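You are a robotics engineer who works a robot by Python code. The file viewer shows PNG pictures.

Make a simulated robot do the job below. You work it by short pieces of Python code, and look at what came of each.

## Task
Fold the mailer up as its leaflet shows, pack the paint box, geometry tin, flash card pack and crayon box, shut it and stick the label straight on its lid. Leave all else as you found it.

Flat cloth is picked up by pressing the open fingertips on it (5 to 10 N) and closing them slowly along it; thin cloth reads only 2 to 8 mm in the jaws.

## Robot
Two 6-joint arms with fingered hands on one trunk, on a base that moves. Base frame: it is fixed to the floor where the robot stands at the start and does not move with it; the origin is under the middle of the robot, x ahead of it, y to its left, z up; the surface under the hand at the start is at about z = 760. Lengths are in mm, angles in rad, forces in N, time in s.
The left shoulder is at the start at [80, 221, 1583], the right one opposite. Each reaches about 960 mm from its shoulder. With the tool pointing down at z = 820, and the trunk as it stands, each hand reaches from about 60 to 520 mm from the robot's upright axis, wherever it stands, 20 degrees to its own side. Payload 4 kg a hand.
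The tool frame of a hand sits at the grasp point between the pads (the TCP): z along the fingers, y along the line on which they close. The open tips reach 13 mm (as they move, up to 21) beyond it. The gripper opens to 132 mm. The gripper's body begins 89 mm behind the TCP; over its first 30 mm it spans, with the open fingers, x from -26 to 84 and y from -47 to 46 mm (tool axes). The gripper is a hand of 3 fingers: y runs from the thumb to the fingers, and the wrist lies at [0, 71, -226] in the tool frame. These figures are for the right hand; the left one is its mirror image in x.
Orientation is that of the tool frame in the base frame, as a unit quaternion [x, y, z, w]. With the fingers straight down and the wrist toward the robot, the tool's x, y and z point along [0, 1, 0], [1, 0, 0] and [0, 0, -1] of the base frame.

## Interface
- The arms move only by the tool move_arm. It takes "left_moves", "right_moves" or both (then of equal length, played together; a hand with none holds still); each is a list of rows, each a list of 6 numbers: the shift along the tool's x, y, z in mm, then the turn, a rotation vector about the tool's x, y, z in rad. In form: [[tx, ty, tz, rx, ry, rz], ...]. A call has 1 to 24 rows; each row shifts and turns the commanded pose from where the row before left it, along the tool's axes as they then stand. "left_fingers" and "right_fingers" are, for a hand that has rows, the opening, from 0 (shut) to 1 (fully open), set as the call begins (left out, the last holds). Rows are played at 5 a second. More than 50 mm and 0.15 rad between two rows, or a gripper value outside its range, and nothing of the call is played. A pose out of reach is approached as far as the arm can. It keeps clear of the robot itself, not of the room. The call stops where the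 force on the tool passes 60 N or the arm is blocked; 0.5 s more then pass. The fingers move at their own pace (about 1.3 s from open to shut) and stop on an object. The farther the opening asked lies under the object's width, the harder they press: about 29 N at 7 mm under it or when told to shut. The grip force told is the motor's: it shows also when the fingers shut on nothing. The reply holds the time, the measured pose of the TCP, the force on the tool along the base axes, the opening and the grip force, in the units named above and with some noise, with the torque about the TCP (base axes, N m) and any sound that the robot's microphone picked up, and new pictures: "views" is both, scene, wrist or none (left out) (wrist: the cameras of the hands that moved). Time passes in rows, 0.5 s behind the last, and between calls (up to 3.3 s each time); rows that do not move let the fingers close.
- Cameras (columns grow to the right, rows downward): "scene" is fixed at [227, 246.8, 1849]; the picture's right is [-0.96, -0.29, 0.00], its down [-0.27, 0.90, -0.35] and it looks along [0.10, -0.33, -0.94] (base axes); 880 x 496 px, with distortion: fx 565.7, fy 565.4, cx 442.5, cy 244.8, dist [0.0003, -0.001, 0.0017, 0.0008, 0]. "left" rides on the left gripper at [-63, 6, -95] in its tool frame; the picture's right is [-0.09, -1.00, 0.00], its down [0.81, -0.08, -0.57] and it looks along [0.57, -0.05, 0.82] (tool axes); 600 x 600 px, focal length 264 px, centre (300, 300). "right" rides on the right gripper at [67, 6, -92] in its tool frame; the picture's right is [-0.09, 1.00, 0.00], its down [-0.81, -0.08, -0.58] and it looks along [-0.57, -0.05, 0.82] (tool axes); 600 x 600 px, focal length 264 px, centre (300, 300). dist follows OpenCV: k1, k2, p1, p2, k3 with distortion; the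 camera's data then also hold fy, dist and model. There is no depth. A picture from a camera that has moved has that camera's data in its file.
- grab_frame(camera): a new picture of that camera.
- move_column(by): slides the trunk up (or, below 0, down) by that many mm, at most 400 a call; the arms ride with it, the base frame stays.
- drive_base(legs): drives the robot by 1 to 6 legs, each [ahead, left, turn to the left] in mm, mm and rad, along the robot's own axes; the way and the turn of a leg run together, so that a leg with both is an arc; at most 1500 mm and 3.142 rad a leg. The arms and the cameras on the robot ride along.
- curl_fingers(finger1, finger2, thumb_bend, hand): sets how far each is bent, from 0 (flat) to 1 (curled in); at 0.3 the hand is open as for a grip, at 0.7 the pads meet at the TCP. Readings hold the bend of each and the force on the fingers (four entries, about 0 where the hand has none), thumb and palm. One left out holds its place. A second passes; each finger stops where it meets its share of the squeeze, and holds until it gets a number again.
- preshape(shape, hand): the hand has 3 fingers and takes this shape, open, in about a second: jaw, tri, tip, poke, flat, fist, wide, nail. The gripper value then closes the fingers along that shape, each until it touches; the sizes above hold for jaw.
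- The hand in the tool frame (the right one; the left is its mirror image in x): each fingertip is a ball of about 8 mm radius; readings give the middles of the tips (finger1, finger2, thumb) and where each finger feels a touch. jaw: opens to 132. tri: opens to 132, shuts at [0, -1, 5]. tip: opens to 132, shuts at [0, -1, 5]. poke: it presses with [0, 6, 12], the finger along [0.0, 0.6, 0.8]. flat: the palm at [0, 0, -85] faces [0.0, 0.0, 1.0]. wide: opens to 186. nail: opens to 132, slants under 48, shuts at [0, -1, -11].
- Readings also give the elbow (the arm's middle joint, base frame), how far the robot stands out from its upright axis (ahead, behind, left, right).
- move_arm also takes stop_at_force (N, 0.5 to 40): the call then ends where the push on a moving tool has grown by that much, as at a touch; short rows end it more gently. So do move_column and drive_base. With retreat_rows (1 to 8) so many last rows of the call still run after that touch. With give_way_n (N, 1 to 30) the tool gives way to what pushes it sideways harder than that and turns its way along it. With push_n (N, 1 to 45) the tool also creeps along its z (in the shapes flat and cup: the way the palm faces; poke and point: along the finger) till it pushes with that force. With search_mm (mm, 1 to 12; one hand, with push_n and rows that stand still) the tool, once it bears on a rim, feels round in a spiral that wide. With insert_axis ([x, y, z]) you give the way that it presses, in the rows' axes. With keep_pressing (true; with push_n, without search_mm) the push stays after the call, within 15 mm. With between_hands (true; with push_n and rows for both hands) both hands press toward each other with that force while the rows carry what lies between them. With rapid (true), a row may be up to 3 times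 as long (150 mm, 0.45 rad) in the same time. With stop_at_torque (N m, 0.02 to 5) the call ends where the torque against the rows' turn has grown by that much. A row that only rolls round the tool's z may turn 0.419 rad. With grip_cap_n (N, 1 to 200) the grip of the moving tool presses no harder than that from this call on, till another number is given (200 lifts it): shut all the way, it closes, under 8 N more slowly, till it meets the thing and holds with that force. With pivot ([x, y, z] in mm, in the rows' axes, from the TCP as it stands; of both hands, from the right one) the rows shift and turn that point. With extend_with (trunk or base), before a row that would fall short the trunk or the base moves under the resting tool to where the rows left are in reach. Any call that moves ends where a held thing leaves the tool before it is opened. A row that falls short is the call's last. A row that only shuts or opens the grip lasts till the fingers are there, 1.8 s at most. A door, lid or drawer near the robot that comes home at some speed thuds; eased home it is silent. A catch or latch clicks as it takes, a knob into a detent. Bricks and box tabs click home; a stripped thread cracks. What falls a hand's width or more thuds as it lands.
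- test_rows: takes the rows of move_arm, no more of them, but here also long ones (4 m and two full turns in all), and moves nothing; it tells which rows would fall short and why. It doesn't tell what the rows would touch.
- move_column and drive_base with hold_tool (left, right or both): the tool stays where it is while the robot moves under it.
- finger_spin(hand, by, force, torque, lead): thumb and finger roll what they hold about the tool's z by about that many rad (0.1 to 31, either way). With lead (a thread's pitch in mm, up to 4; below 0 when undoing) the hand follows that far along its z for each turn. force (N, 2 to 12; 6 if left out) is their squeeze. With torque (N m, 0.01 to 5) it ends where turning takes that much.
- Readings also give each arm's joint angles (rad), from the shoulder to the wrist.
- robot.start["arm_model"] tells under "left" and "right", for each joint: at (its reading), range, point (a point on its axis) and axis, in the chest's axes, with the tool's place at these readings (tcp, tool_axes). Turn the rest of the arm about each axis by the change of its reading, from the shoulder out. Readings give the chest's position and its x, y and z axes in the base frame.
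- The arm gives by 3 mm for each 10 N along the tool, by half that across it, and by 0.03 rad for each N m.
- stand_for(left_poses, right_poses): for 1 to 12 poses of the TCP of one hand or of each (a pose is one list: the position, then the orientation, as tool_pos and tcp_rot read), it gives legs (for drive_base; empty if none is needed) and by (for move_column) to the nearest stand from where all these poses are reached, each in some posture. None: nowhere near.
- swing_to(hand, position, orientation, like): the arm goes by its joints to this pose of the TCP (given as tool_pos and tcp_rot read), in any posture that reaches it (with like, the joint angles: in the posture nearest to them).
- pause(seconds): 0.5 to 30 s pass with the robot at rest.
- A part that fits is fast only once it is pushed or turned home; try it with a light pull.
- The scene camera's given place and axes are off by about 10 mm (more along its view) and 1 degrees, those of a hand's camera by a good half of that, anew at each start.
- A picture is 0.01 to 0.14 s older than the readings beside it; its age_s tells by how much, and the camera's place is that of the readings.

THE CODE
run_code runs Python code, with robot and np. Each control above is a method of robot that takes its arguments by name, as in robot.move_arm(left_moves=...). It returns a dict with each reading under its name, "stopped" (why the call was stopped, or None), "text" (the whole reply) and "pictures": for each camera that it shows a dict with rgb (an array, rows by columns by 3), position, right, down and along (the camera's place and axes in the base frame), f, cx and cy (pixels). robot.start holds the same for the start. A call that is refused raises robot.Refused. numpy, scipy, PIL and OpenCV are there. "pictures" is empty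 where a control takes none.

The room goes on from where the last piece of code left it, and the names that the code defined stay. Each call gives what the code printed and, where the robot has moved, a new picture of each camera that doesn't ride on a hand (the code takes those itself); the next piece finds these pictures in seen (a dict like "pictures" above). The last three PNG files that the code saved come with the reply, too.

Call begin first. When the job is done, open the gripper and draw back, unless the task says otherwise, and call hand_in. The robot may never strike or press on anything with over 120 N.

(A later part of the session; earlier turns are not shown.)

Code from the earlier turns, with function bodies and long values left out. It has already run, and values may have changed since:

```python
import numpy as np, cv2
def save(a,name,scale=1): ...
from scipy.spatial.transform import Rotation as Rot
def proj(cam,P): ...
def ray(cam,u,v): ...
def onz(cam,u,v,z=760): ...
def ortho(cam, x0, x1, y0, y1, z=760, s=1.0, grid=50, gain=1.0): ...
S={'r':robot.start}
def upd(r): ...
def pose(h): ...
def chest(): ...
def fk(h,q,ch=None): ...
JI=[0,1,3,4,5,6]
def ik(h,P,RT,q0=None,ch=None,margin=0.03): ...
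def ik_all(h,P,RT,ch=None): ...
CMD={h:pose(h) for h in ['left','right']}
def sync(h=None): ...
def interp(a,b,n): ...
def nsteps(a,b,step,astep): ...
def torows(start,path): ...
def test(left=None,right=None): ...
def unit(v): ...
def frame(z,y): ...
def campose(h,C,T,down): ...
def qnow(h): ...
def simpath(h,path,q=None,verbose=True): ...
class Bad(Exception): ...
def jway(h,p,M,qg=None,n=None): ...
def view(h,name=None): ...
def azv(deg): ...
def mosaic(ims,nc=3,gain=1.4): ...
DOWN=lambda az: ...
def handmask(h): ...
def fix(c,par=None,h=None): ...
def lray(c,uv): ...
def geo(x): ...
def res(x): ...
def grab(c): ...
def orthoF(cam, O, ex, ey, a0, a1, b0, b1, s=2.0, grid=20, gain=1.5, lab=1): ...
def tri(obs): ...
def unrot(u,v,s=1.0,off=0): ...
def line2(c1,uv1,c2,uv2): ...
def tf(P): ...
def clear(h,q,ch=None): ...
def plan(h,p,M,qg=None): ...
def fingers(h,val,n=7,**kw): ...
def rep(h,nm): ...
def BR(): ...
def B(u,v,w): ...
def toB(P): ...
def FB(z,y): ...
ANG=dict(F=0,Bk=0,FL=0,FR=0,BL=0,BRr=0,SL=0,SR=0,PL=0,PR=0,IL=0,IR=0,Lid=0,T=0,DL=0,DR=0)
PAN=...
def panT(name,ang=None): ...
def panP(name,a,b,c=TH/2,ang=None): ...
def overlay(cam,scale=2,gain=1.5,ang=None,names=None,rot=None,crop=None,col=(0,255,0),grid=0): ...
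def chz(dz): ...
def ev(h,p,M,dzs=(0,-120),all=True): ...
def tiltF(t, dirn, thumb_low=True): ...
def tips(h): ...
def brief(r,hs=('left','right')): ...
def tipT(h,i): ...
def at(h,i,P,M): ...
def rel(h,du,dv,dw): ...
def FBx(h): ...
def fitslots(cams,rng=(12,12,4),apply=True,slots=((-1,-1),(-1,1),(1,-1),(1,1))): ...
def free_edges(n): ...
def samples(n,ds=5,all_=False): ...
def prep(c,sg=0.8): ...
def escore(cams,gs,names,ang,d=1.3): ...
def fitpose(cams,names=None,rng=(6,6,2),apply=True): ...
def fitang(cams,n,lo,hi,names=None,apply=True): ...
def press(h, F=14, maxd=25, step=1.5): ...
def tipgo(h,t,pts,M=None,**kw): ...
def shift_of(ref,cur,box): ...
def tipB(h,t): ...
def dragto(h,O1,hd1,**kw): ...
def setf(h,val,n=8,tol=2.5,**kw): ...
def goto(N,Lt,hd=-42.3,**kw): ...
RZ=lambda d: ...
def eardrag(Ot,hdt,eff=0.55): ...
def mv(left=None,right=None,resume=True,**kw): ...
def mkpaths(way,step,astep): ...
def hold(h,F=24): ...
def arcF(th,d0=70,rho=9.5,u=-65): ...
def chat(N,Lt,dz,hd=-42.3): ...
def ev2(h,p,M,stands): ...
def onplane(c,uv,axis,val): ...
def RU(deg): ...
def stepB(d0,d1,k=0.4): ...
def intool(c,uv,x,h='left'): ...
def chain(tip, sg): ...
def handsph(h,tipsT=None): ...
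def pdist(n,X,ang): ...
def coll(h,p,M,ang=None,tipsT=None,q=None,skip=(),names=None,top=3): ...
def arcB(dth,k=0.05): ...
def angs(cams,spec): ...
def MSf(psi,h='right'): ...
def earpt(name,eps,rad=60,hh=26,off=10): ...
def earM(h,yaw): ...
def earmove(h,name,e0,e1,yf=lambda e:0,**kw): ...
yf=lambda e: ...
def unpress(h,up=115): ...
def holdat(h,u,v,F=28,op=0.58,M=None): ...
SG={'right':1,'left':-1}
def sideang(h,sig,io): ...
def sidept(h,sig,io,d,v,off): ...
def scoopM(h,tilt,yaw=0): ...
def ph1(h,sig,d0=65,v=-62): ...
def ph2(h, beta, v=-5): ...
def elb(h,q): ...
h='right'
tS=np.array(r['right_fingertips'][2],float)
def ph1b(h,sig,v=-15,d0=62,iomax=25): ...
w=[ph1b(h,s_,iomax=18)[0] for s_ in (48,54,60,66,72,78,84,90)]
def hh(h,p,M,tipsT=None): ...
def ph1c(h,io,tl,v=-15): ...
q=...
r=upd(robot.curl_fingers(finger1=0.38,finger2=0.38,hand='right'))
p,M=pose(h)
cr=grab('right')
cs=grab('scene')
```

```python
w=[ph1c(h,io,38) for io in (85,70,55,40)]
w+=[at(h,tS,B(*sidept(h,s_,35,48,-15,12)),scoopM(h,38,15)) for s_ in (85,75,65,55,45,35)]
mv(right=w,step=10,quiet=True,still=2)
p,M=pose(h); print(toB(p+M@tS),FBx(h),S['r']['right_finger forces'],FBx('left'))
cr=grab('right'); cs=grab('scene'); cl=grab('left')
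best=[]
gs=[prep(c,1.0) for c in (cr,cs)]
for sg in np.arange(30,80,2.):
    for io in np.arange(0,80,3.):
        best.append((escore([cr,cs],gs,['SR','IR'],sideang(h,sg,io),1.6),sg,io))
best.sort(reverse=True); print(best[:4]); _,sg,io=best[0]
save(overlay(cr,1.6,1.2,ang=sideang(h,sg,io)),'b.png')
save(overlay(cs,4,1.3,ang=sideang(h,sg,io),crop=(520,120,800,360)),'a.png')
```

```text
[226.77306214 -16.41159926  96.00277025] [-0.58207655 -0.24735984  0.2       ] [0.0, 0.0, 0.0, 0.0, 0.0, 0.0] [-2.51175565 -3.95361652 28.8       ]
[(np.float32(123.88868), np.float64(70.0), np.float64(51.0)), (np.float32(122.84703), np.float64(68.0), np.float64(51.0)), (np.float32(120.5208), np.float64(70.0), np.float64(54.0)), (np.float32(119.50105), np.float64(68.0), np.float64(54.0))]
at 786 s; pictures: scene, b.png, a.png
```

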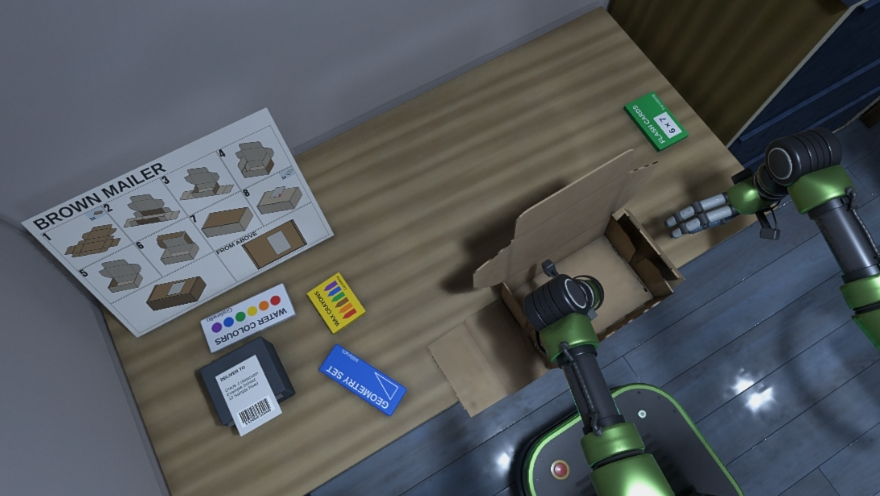

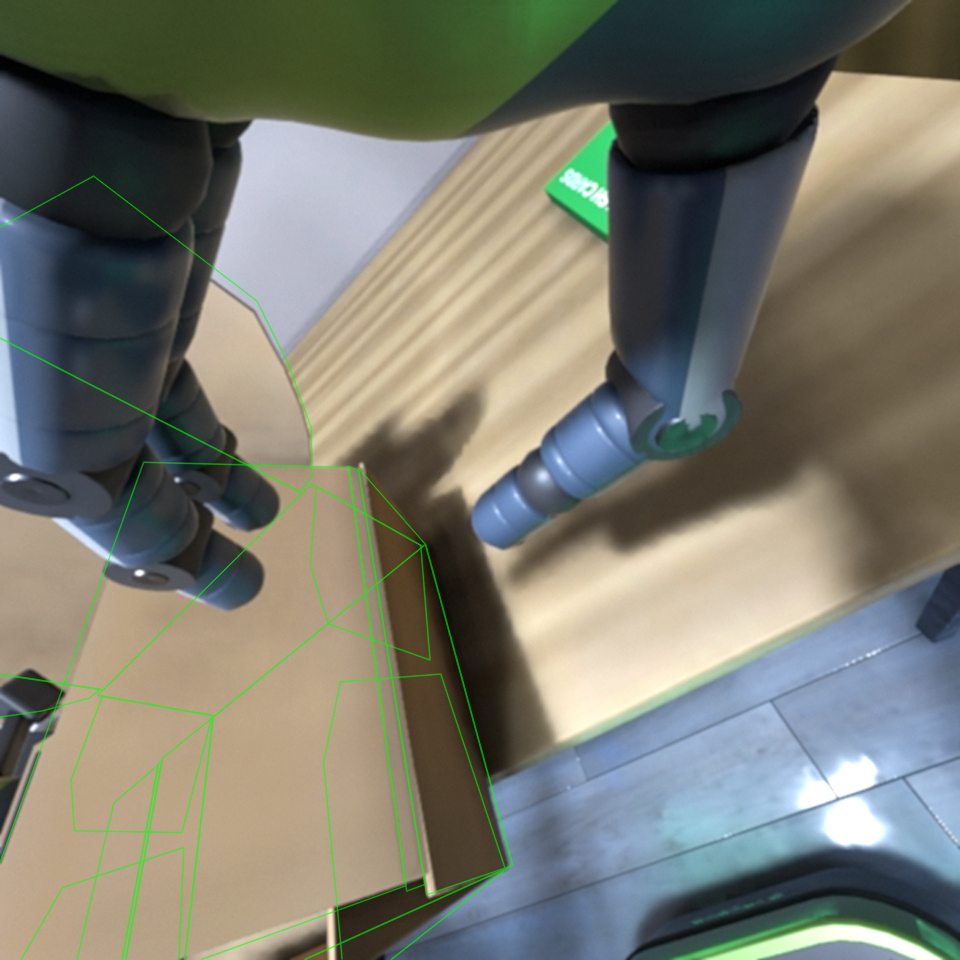

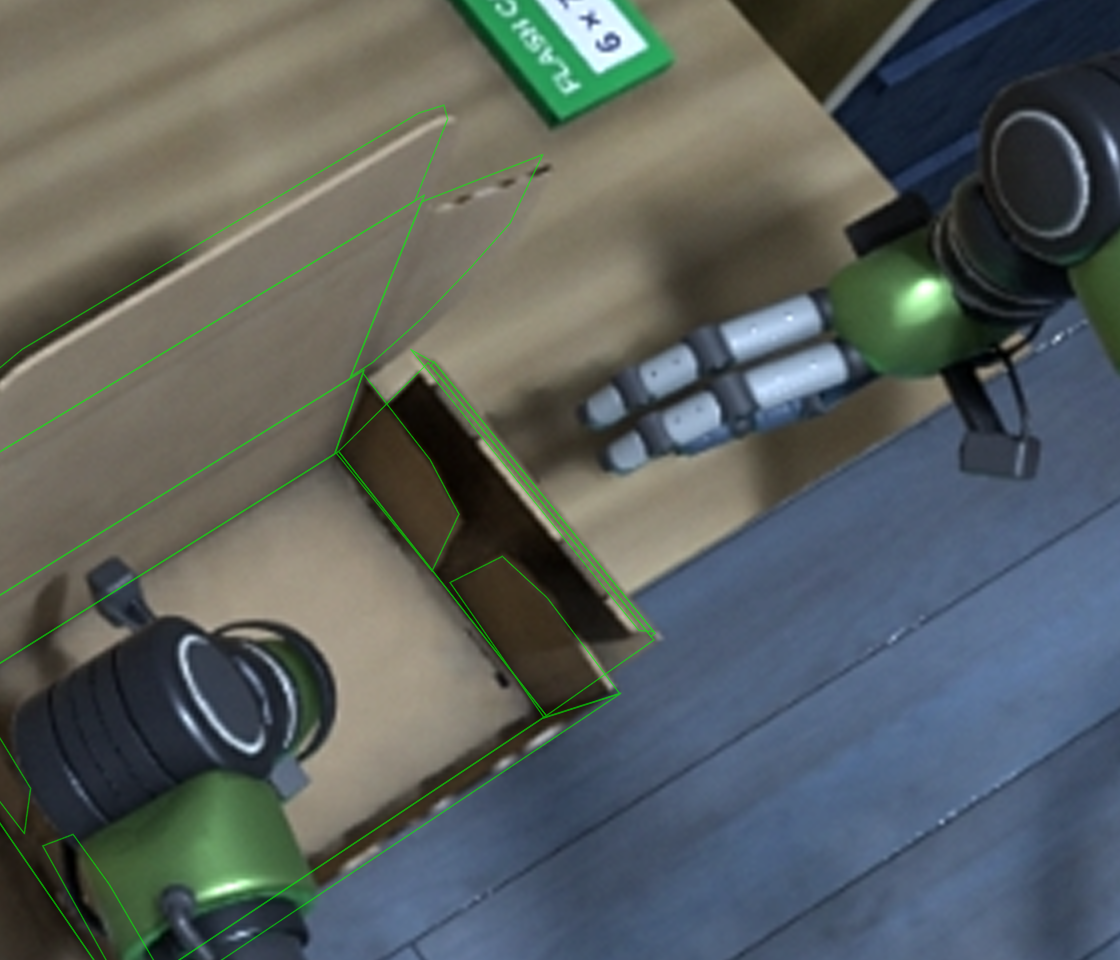

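```python
ANG.update(SR=68,PR=26,IR=27)
def tipsD(D): return [[12,D/2-0.5,5],[-12,D/2-0.5,5],[0,-D/2-0.5,4]]
q=qnow(h)
for be in (55,70,85,100,115,130,145,160,170,180):
    (p_,M_),D,tl=ph2(h,be); q,e,a=ik(h,p_,M_,q)
    print(be,'D',round(D,1),'tilt',round(tl),toB(p_).round(0),round(e,1),q[JI].round(2),round(clear(h,q)[0]),hh(h,p_,M_,tipsD(D)),coll(h,p_,M_,sideang(h,90,be),tipsD(D),skip=('th_9','f1_9','f2_9'),top=3))
```

```text
55 D 90.0 tilt 51 [114.  -5. 100.] 0.0 [ 0.07 -0.03  1.56  0.19 -1.55 -1.67] 115 (74, 'f1_9', 'th_3') [(11, 'IR', 'f2_8'), (12, 'SR', 'th_8'), (15, 'FR', 'th_8')]
70 D 87.7 tilt 41 [108.  -5.  94.] 0.0 [-0.05 -0.04  1.61  0.01 -1.57 -1.54] 123 (58, 'f1_9', 'th_3') [(11, 'IR', 'f1_8'), (11, 'SR', 'th_8'), (14, 'FR', 'th_8')]
85 D 84.4 tilt 30 [104.  -5.  87.] 0.0 [-0.17 -0.03  1.62 -0.18 -1.62 -1.42] 128 (44, 'f1_9', 'th_4') [(10, 'SR', 'th_8'), (11, 'IR', 'f2_8'), (13, 'FR', 'th_8')]
100 D 81.0 tilt 21 [102.  -5.  77.] 0.0 [-0.28 -0.01  1.58 -0.33 -1.66 -1.33] 126 (34, 'f1_9', 'th_4') [(9, 'SR', 'th_8'), (11, 'IR', 'f1_8'), (12, 'FR', 'th_8')]
115 D 76.0 tilt 13 [102.  -5.  67.] 0.0 [-0.36  0.02  1.52 -0.45 -1.7  -1.25] 120 (32, 'f1_8', 'th_4') [(8, 'SR', 'th_8'), (11, 'FR', 'th_8'), (11, 'IR', 'f2_8')]
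130 D 68.6 tilt 5 [105.  -5.  57.] 0.0 [-0.42  0.06  1.44 -0.56 -1.73 -1.19] 113 (29, 'f1_6', 'th_4') [(7, 'SR', 'th_8'), (10, 'FR', 'th_8'), (10, 'IR', 'f2_8')]
145 D 58.6 tilt 1 [109.  -5.  47.] 0.0 [-0.45  0.08  1.36 -0.62 -1.74 -1.15] 103 (24, 'f1_4', 'th_4') [(6, 'SR', 'th_8'), (10, 'FR', 'th_8'), (10, 'IR', 'f1_8')]
160 D 45.7 tilt 1 [116.  -5.  38.] 0.0 [-0.44  0.08  1.34 -0.61 -1.71 -1.15] 94 (29, 'f1_4', 'th_4') [(7, 'SR', 'th_8'), (8, 'IR', 'f1_8'), (10, 'FR', 'th_8')]
170 D 36.3 tilt -1 [120.  -5.  35.] 0.0 [-0.45  0.09  1.31 -0.65 -1.72 -1.13] 91 (33, 'f1_4', 'th_4') [(7, 'SR', 'th_8'), (8, 'IR', 'f2_8'), (10, 'FR', 'th_8')]
180 D 26.6 tilt -2 [125.  -5.  33.] 0.0 [-0.45  0.09  1.3  -0.66 -1.71 -1.13] 89 (40, 'f1_4', 'th_4') [(6, 'BRr', 'f2_8'), (7, 'IR', 'f2_8'), (7, 'SR', 'th_8')]
at 786 s; pictures: none, as the robot has not moved
```

```python
(pA,MA),D,tl=ph2(h,55)
mv(right=[rel(h,15,0,5)],quiet=True)
setf(h,(D-17)/132)
print(S['r']['right_fingertips'])
mv(right=[(pA+BR()@np.array([60,0,0]),MA)],step=15,astep=0.08,quiet=True)
mv(right=[(pA+BR()@np.array([25,0,0]),MA),(pA+BR()@np.array([1,0,0]),MA)],step=8,quiet=True,still=2)
def rep(h):
    p,M=pose(h); T=[toB(p+M@np.array(t)).round(1) for t in S['r'][h+'_fingertips']]
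    o='left' if h=='right' else 'right'
    print('tips',T,'F',FBx(h).round(1),S['r'][h+'_finger forces'],'op',S['r'][h+'_opening'],'| other',FBx(o).round(1))
rep(h)
def roll(h,betas,du=0.0,dD=0.0,**kw):
    for be in betas:
        (p_,M_),D,tl=ph2(h,be)
        mv(**{h:[(p_+BR()@np.array([SG[h]*du,0,0]),M_)],h[0]+'f':max(0,(D+dD-17)/132)},step=4,astep=0.06,quiet=True,still=2,**kw)
        print(be,round(D,1),end=' '); rep(h)
roll(h,[70,85,100],du=1)
cr=grab('right'); save(overlay(cr,1.6,1.2,ang=sideang(h,90,100)),'b.png')
```

```text
fingers right 73.2 0.1 [0.0, 0.1, 0.0, 0.1, 0.0, 0.0]
[[12.2, 45.0, 4.7], [-12.0, 44.6, 5.2], [0.4, -45.2, 4.4]]
tips [array([ 82.8, -18. , 134.2]), array([ 83.6,   5.5, 132.9]), array([140.6,  -5.7,  64.4])] F [1.2 0.6 0.9] [0.1, 0.0, 0.1, 0.0, 0.9, 0.0] op 73.3 | other [-2.7 -4.2 29. ]
70 87.7 tips [array([ 78.5, -16.4, 114.9]), array([ 77.9,   7.4, 115.5]), array([134.4,  -4.9,  67.4])] F [ 2.4 -0.8  1. ] [0.4, 0.1, 0.0, 0.0, 2.2, 0.1] op 57.4 | other [-2.6 -3.9 28.2]
85 84.4 tips [array([ 67.3, -18.6, 104.2]), array([ 66.3,   5.2, 104.8]), array([140.4,  -5.5,  64.1])] F [-0.3  0.3  1.3] [0.5, 0.6, 0.0, 0.1, 0.1, 0.0] op 66.9 | other [-1.6 -4.5 29.2]
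100 81.0 tips [array([ 62.6, -16.8,  85.8]), array([63. ,  6.9, 86.4]), array([140.3,  -4.5,  58.6])] F [-0.2 -0.7  1.6] [0.5, 1.0, 0.1, 0.1, 0.1, 0.0] op 65.2 | other [-2.7 -3.7 28.5]
at 798 s; pictures: scene, b.png
```

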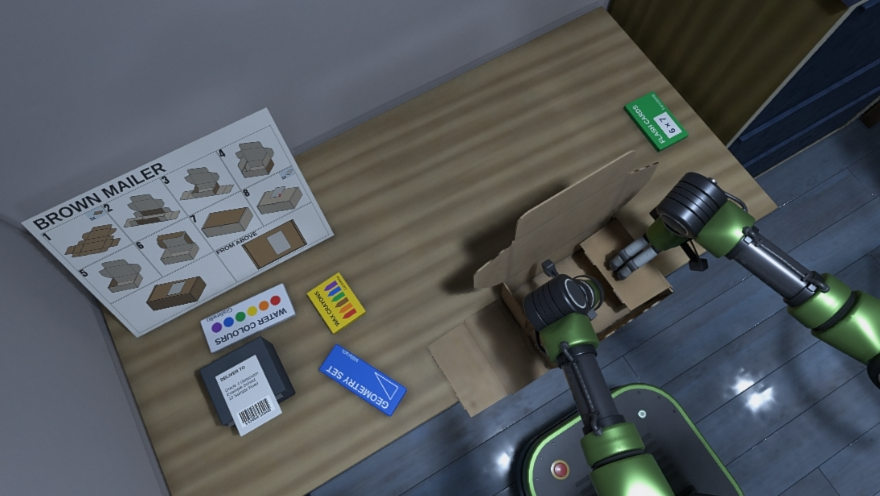

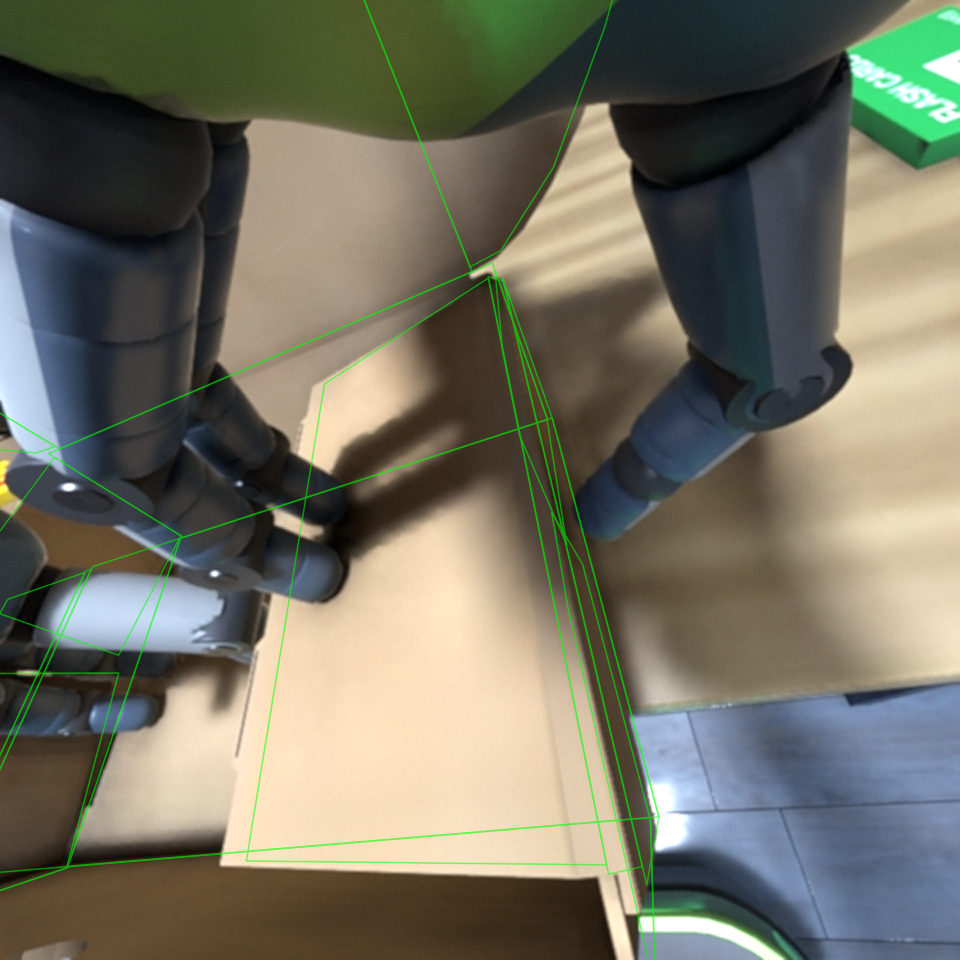

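```python
roll(h,[113,124,133,141,148,154,160],du=0.5)
cr=grab('right'); save(overlay(cr,1.6,1.4,ang=sideang(h,90,160)),'b.png')
cl=grab('left'); save(overlay(cl,1.6,1.6,ang=sideang(h,90,160)),'c.png')
```

```text
113 76.8 tips [array([ 63.6, -18.1,  75.4]), array([62.4,  6.2, 74.9]), array([139.7,  -6.1,  56.9])] F [-0.2  0.4  2.1] [0.6, 1.1, 0.0, 0.0, 0.1, 0.1] op 60.9 | other [-1.6 -3.8 28.9]
124 71.9 tips [array([ 70.9, -17.3,  62.5]), array([71.1,  6.4, 62.1]), array([138.3,  -4.2,  54. ])] F [ 2.  -0.3  2.8] [1.0, 1.0, 0.0, 0.1, 2.3, 0.0] op 51.3 | other [-2.3 -3.6 28.9]
133 66.9 tips [array([ 73.7, -16.8,  53.8]), array([73.2,  6.8, 53.8]), array([138.3,  -6.2,  49.8])] F [ 0.3 -0.2  2.8] [1.3, 0.5, 0.1, 0.1, 0.8, 0.0] op 47.8 | other [-1.  -4.3 29.1]
141 61.7 tips [array([ 79. , -17. ,  46.5]), array([78.9,  7.1, 45.4]), array([137.5,  -5. ,  45. ])] F [ 0.7 -0.   3.9] [0.9, 0.8, 0.1, 0.0, 2.4, 0.0] op 41.1 | other [-1.5 -4.4 28.1]
148 56.2 tips [array([ 81.9, -18.7,  42.2]), array([81. ,  5.5, 42.3]), array([136.5,  -6.5,  43.1])] F [1.1 0.4 2.5] [0.8, 0.7, 0.0, 0.0, 1.5, 0.0] op 38.7 | other [-2.4 -4.  29.2]
154 51.1 tips [array([ 88.7, -17.4,  38.1]), array([87.1,  5.2, 37.5]), array([136.7,  -6.5,  38.3])] F [-0.  -0.1  2. ] [0.6, 0.7, 0.0, 0.1, 1.6, 0.0] op 32.8 | other [-1.9 -4.6 28.6]
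160 45.7 tips [array([ 93. , -16.6,  34.5]), array([93.4,  7.2, 34.9]), array([136.3,  -4.9,  35.3])] F [ 1.1 -0.2  2.6] [0.8, 0.5, 0.0, 0.0, 1.7, 0.0] op 27.2 | other [-1.7 -4.4 27.9]
at 809 s; pictures: scene, b.png, c.png
```

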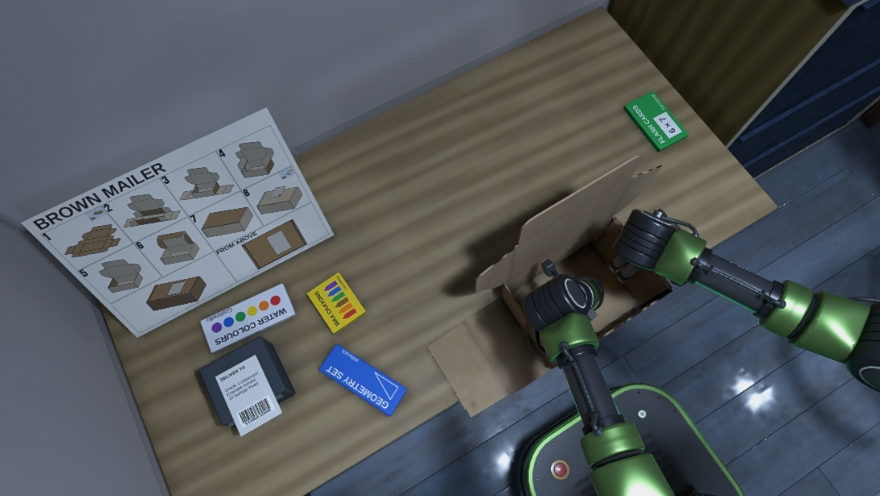

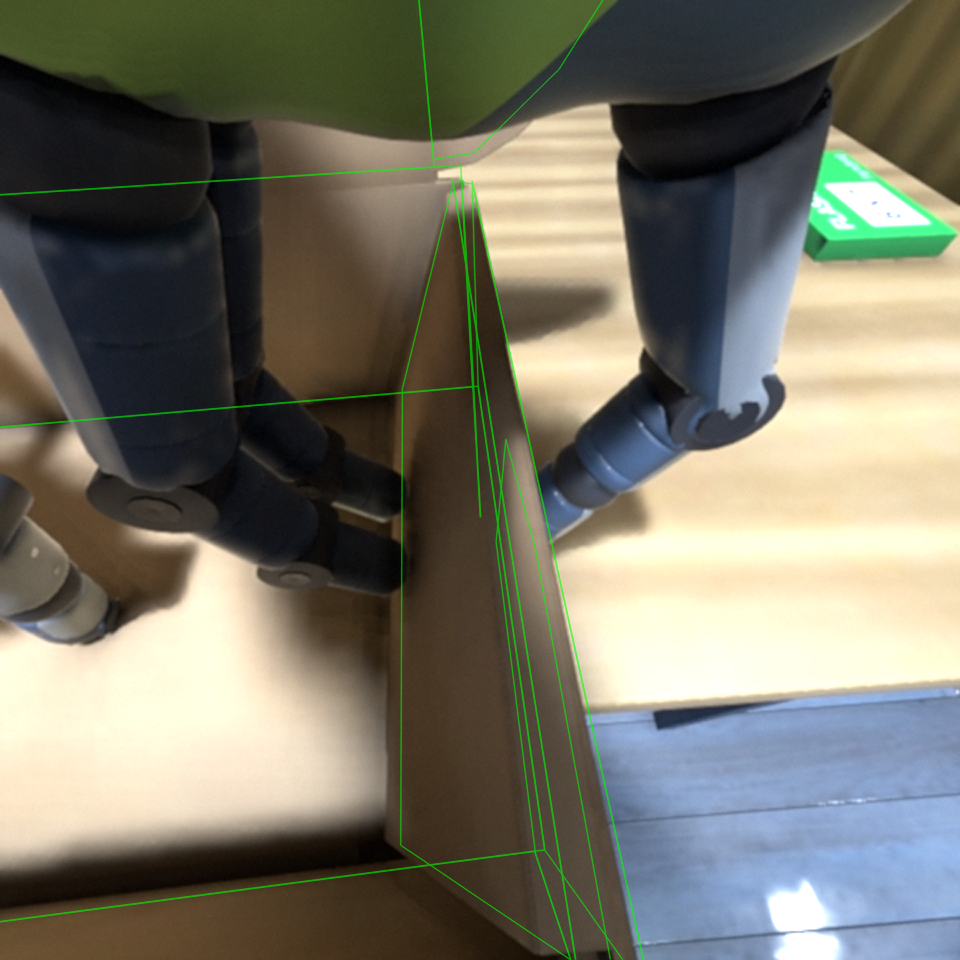

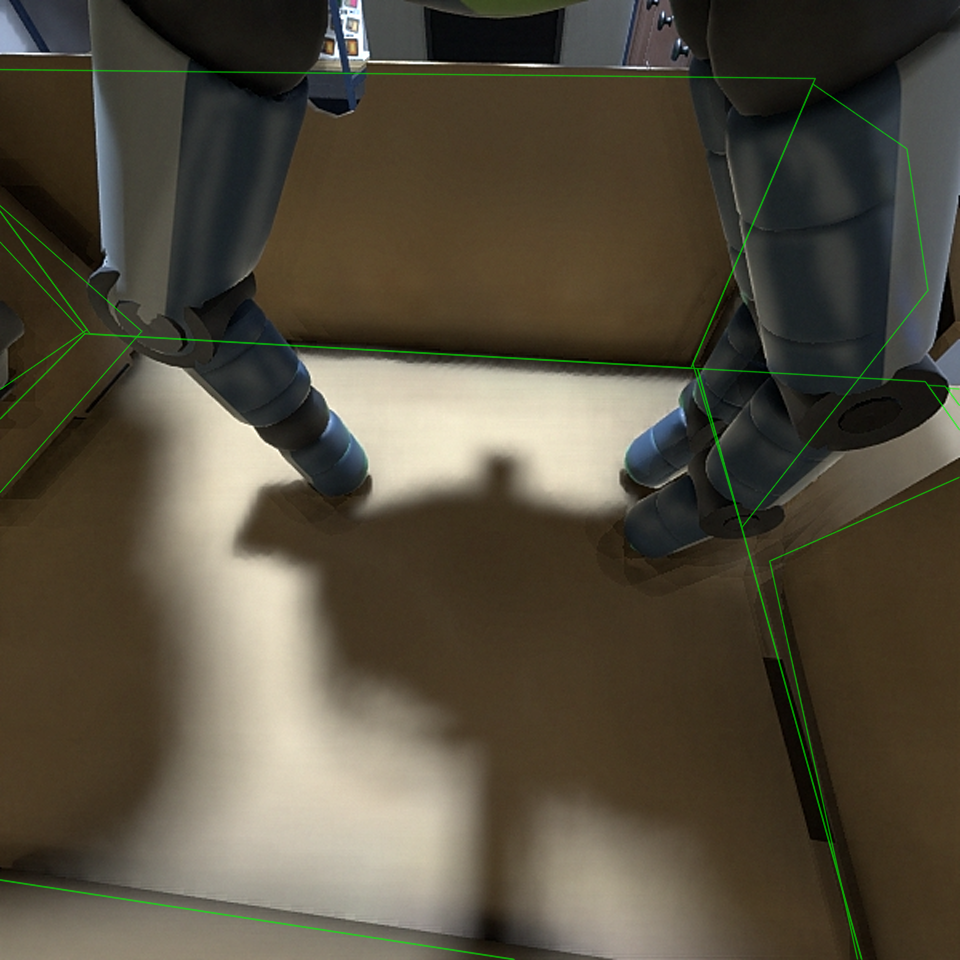

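```python
roll(h,[165,170,175,180],du=0.5)
print(S['r']['text'][-400:])
cr=grab('right'); save(overlay(cr,1.6,1.4,ang=sideang(h,90,180)),'b.png')
cl=grab('left'); save(overlay(cl,1.6,1.8,ang=sideang(h,90,180),names=['base']  if 'base' in PAN else []),'c.png')
```

```text
165 41.1 tips [array([ 97.6, -19.2,  33.3]), array([97.8,  5. , 33.3]), array([136.4,  -6.3,  35.6])] F [-0.4  2.   1.8] [3.3, 3.2, 0.1, 0.0, 5.3, 0.1] op 25.3 | other [-1.4 -3.1 28.7]
170 36.3 tips [array([ 96.5, -17.7,  33.2]), array([96.7,  6.5, 33.1]), array([133.9,  -5.8,  36.1])] F [-2.3 -0.4  5.1] [8.0, 7.9, 0.1, 0.0, 12.0, 0.1] op 24.3 | other [-1.4 -3.9 28.1]
175 31.5 tips [array([ 96.9, -17.6,  33.1]), array([97.1,  6.6, 33.1]), array([134.3,  -5.7,  36.3])] F [-5.6 -1.4  7.2] [9.9, 9.8, 0.0, 0.0, 10.4, 0.0] op 24.1 | other [-1.1 -3.5 28.8]
180 26.6 tips [array([ 98.7, -17.9,  31.6]), array([98.7,  5.5, 32. ]), array([136.4,  -6.3,  35.1])] F [-10.4  -2.4  11.5] [11.3, 11.2, 0.0, 0.1, 10.0, 0.1] op 24.0 | other [-0.4 -3.3 27.8]
 0.0, 1.332, -0.648, -1.73, -1.134]
right_elbow: [-293.0, -32.4, 1114.1]
right joints allow a turn about the tool's z of: [0.698, -1.745]
trunk travel left (down, up): [-735.0, 105.0]
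robot x, y, heading: [-267.5, 206.9, -0.737]
stands out: [518.0, 290.0, 312.0, 315.0]
chest position: [-267.8, 207.6, 1483.2]
chest axes: [[0.7385, -0.6742, 0.0015], [0.6743, 0.7385, -0.0012], [-0.0003, 0.0019, 1.0]]
at 813 s; pictures: scene, b.png, c.png
```

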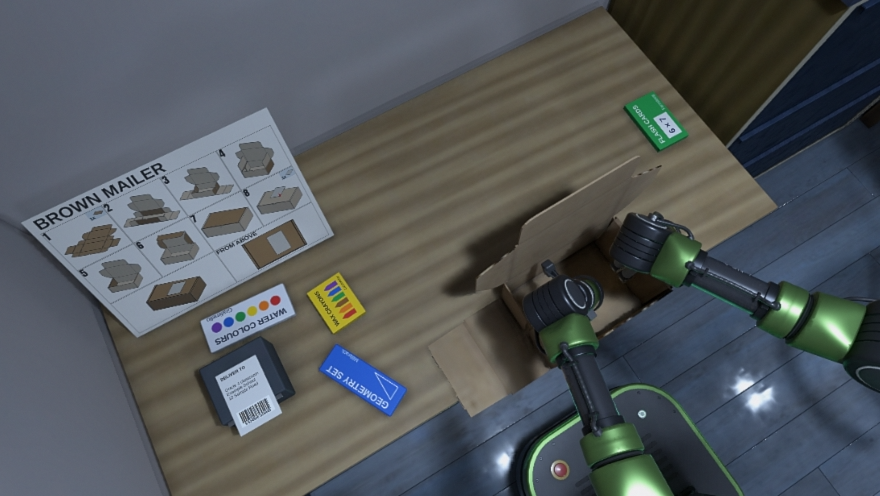

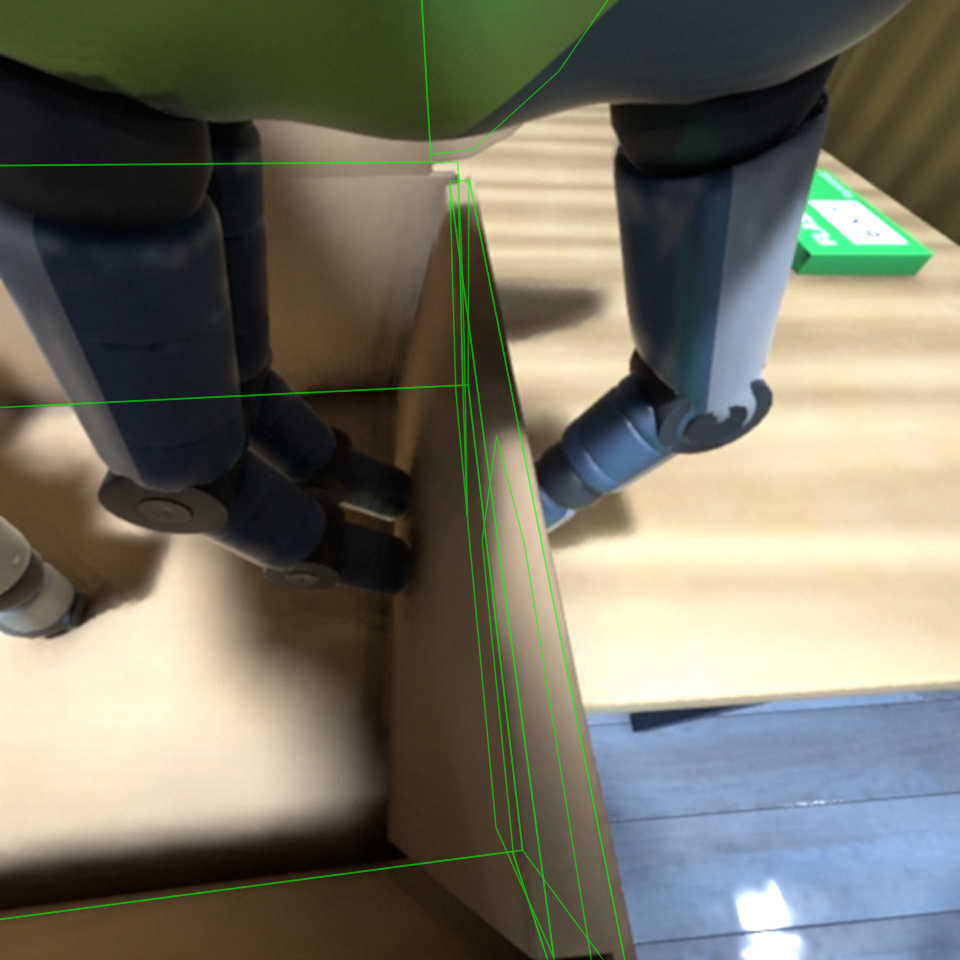

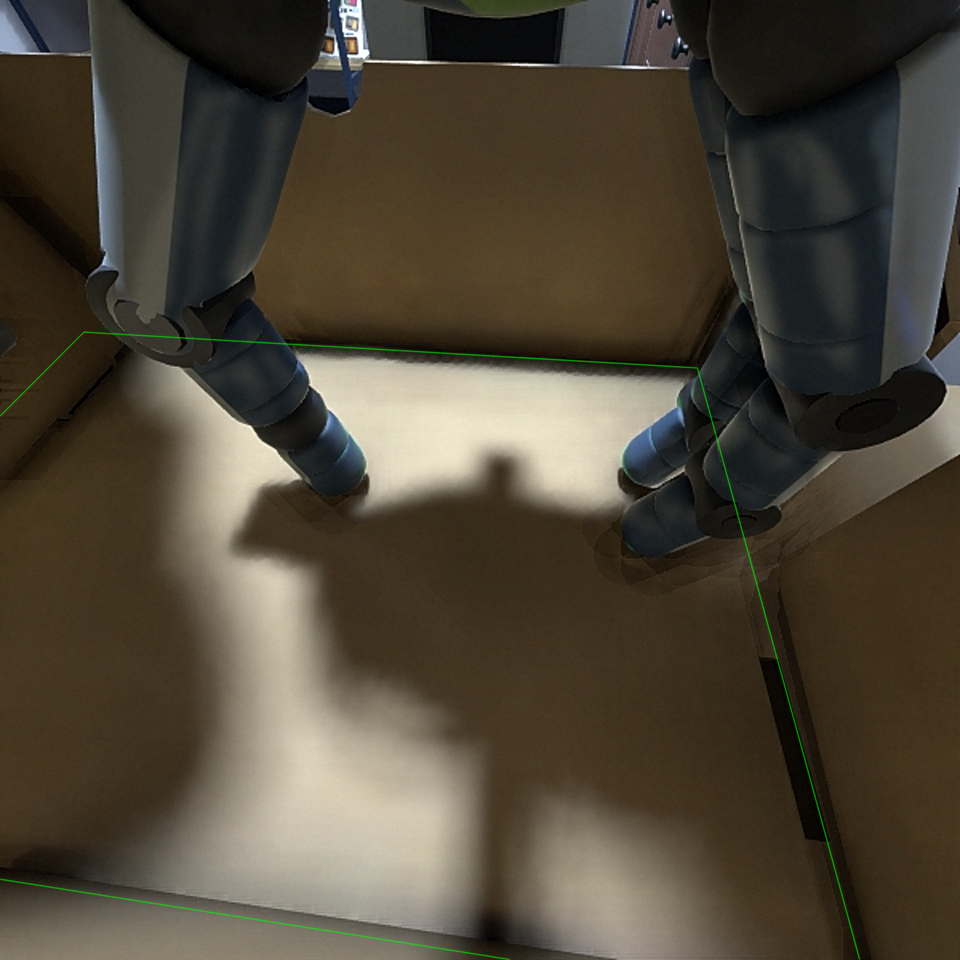

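```python
def zoom(c,box,scale=4,gain=2.0,gamma=1.0):
    im=np.rot90(c['rgb'],2) if c['h']!='scene' else c['rgb']
    im=im[box[1]:box[3],box[0]:box[2]].astype(float)
    im=np.clip(255*(np.clip(im*gain/255,0,1))**gamma,0,255).astype(np.uint8)
    return cv2.resize(im,None,fx=scale,fy=scale,interpolation=cv2.INTER_CUBIC)
save(zoom(cl,(0,100,160,330),4,3.0,0.8),'a.png')
for k in range(3):
    f=FBx(h); d=np.clip(np.array([f[0]*0.18,0,(f[2]+1)*0.3]),-3,3)
    mv(right=[rel(h,*d)],step=2,quiet=True,still=3,rs=False); rep(h)
cr=grab('right'); save(zoom(cr,(150,60,450,600),2,2.0,0.8),'b.png')
```

```text
tips [array([ 98.7, -17.9,  32.1]), array([98.7,  5.5, 32.5]), array([136.5,  -6.4,  35.6])] F [-8.6 -0.   4.3] [9.7, 9.8, 0.0, 0.1, 9.4, 0.0] op 24.2 | other [-1.4 -3.4 27.8]
tips [array([ 98.3, -18.8,  32.4]), array([99.4,  6.4, 32.2]), array([135.9,  -6. ,  36.3])] F [-5.9 -0.1  2.1] [8.1, 8.2, 0.0, 0.1, 10.0, 0.1] op 23.7 | other [-2.2 -4.  28.1]
tips [array([ 98.2, -18.9,  32.6]), array([99.2,  6.3, 32.4]), array([135.8,  -6.2,  36.5])] F [-4.   0.3 -0.1] [7.2, 7.4, 0.0, 0.0, 10.2, 0.0] op 23.6 | other [-2.4 -4.7 29.4]
at 816 s; pictures: scene, a.png, b.png
```

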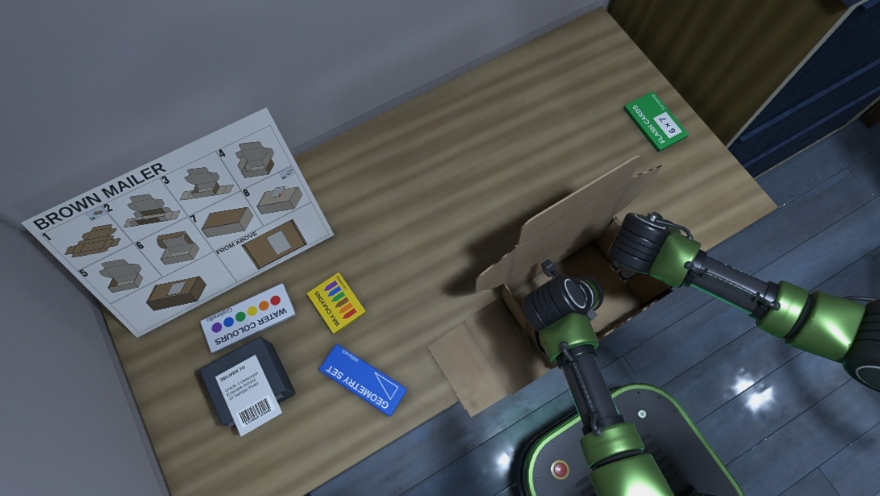

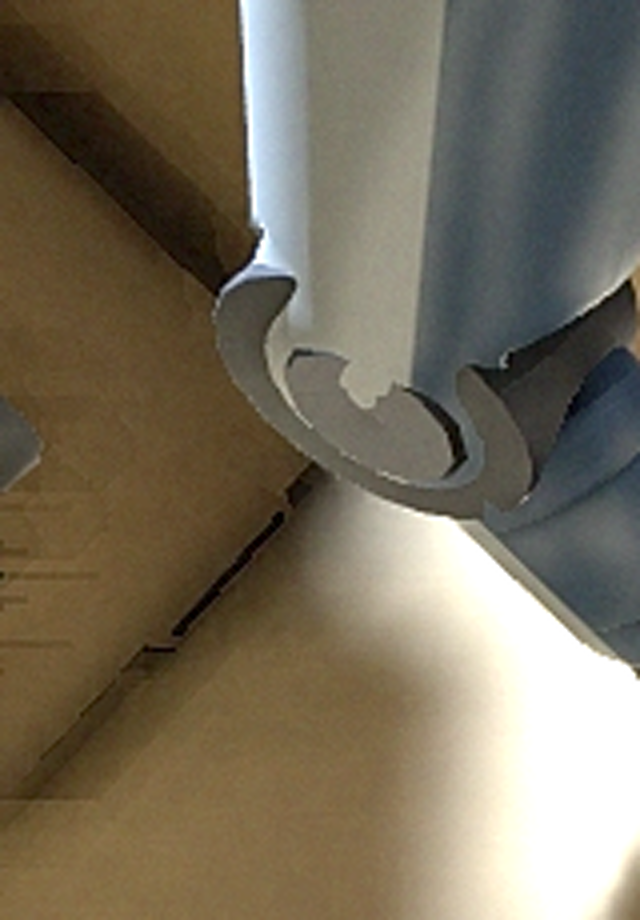

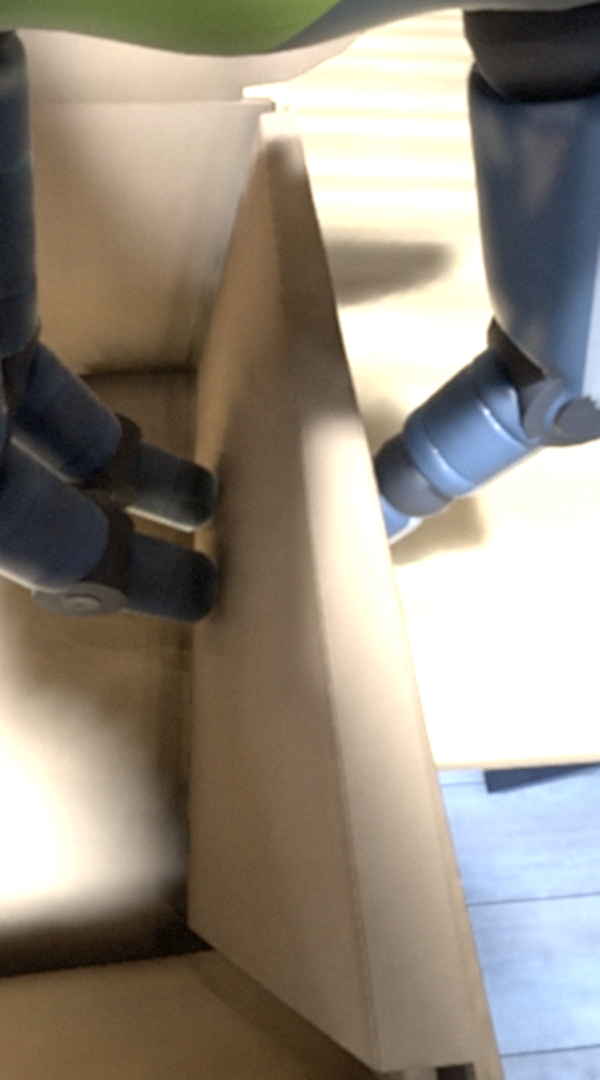

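```python
def tipup(h,deg,dw=0,du=0,**kw):
    p,M=CMD[h]; t=p+M@np.array(S['r'][h+'_fingertips'][2],float)
    Rr=Rot.from_rotvec(BR()@np.array([0,SG[h]*np.radians(deg),0])).as_matrix()
    r=mv(**{h:[(t+Rr@(p-t)+BR()@np.array([du,0,dw]),Rr@M)]},step=1.5,astep=0.02,quiet=True,still=3,rs=False,**kw); rep(h); return r
for k in range(3): tipup(h,2.2,0.3,-0.4)
cr=grab('right'); save(zoom(cr,(150,60,450,600),2,1.5,0.8),'b.png')
```

```text
tips [array([ 98.4, -18.9,  33.3]), array([99.5,  6.3, 33.2]), array([136.1,  -6.2,  36.2])] F [-3.6  1.  -0.8] [6.0, 6.1, 0.0, 0.0, 9.1, 0.0] op 23.1 | other [-2.5 -4.4 29.6]
tips [array([100.5, -17.1,  36.8]), array([101.2,   8. ,  37.1]), array([136.1,  -5.3,  37.9])] F [-2.4 -0.3 -2.5] [5.1, 5.1, 0.0, 0.0, 9.9, 0.0] op 21.0 | other [-3.1 -4.2 28.9]
tips [array([101.4, -17.2,  38.3]), array([102.4,   6.4,  37.3]), array([135.9,  -5.5,  37.8])] F [-0.  -0.1 -3. ] [4.8, 4.8, 0.0, 0.0, 10.8, 0.0] op 20.0 | other [-3.  -4.5 29. ]
at 820 s; pictures: scene, b.png
```

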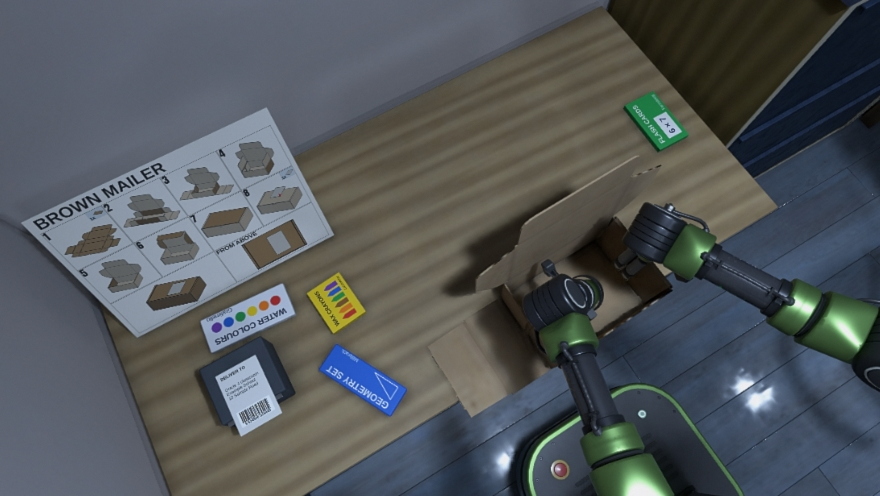

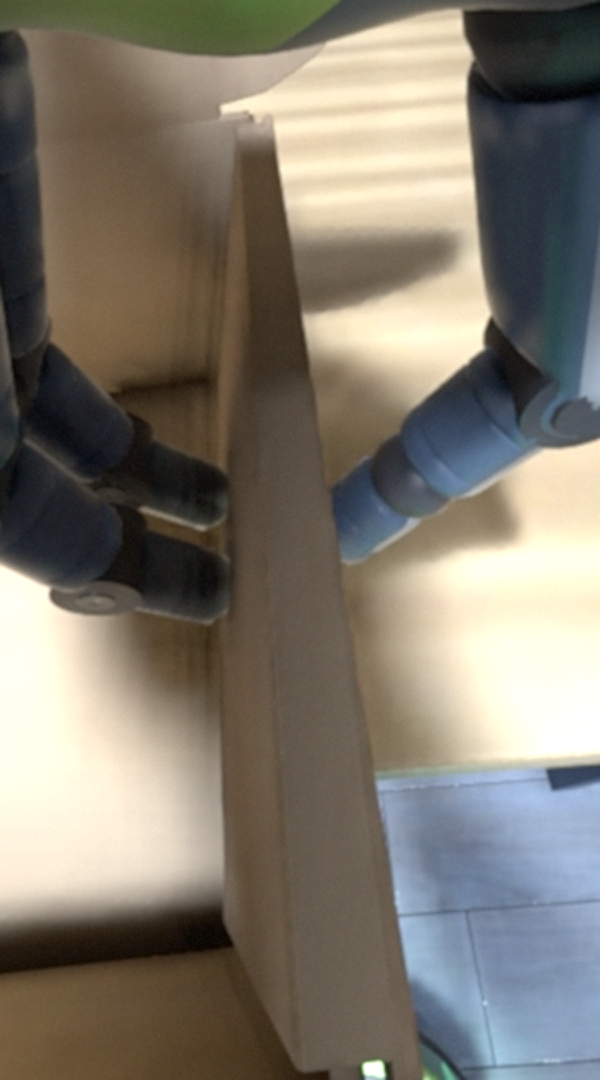

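```python
r=upd(robot.move_arm(right_moves=[[0]*6]*6,right_fingers=0.0,grip_cap_n=25)); rep(h); print([l for l in r['text'].split('\n') if 'sound' in l])
tipup(h,1.5,-0.5,0.5)
cr=grab('right'); save(zoom(cr,(150,60,450,600),2,1.5,0.8),'b.png')
cl=grab('left'); save(zoom(cl,(0,100,160,330),4,3.0,0.8),'a.png')
```

```text
tips [array([107. , -18.1,  38.7]), array([108.2,   6.2,  38.4]), array([135. ,  -5.4,  38.5])] F [ 3.9  0.1 -2.1] [7.6, 7.5, 0.1, 0.0, 19.9, 0.0] op 16.5 | other [-2.6 -3.7 28.3]
[]
tips [array([112.2, -16. ,  38.7]), array([112.4,   7.7,  39.5]), array([136. ,  -4.4,  37.6])] F [ 6.7  0.3 -3.5] [5.9, 6.0, 0.1, 0.0, 18.6, 0.1] op 14.9 | other [-3.2 -4.7 29.2]
at 823 s; pictures: scene, b.png, a.png
```

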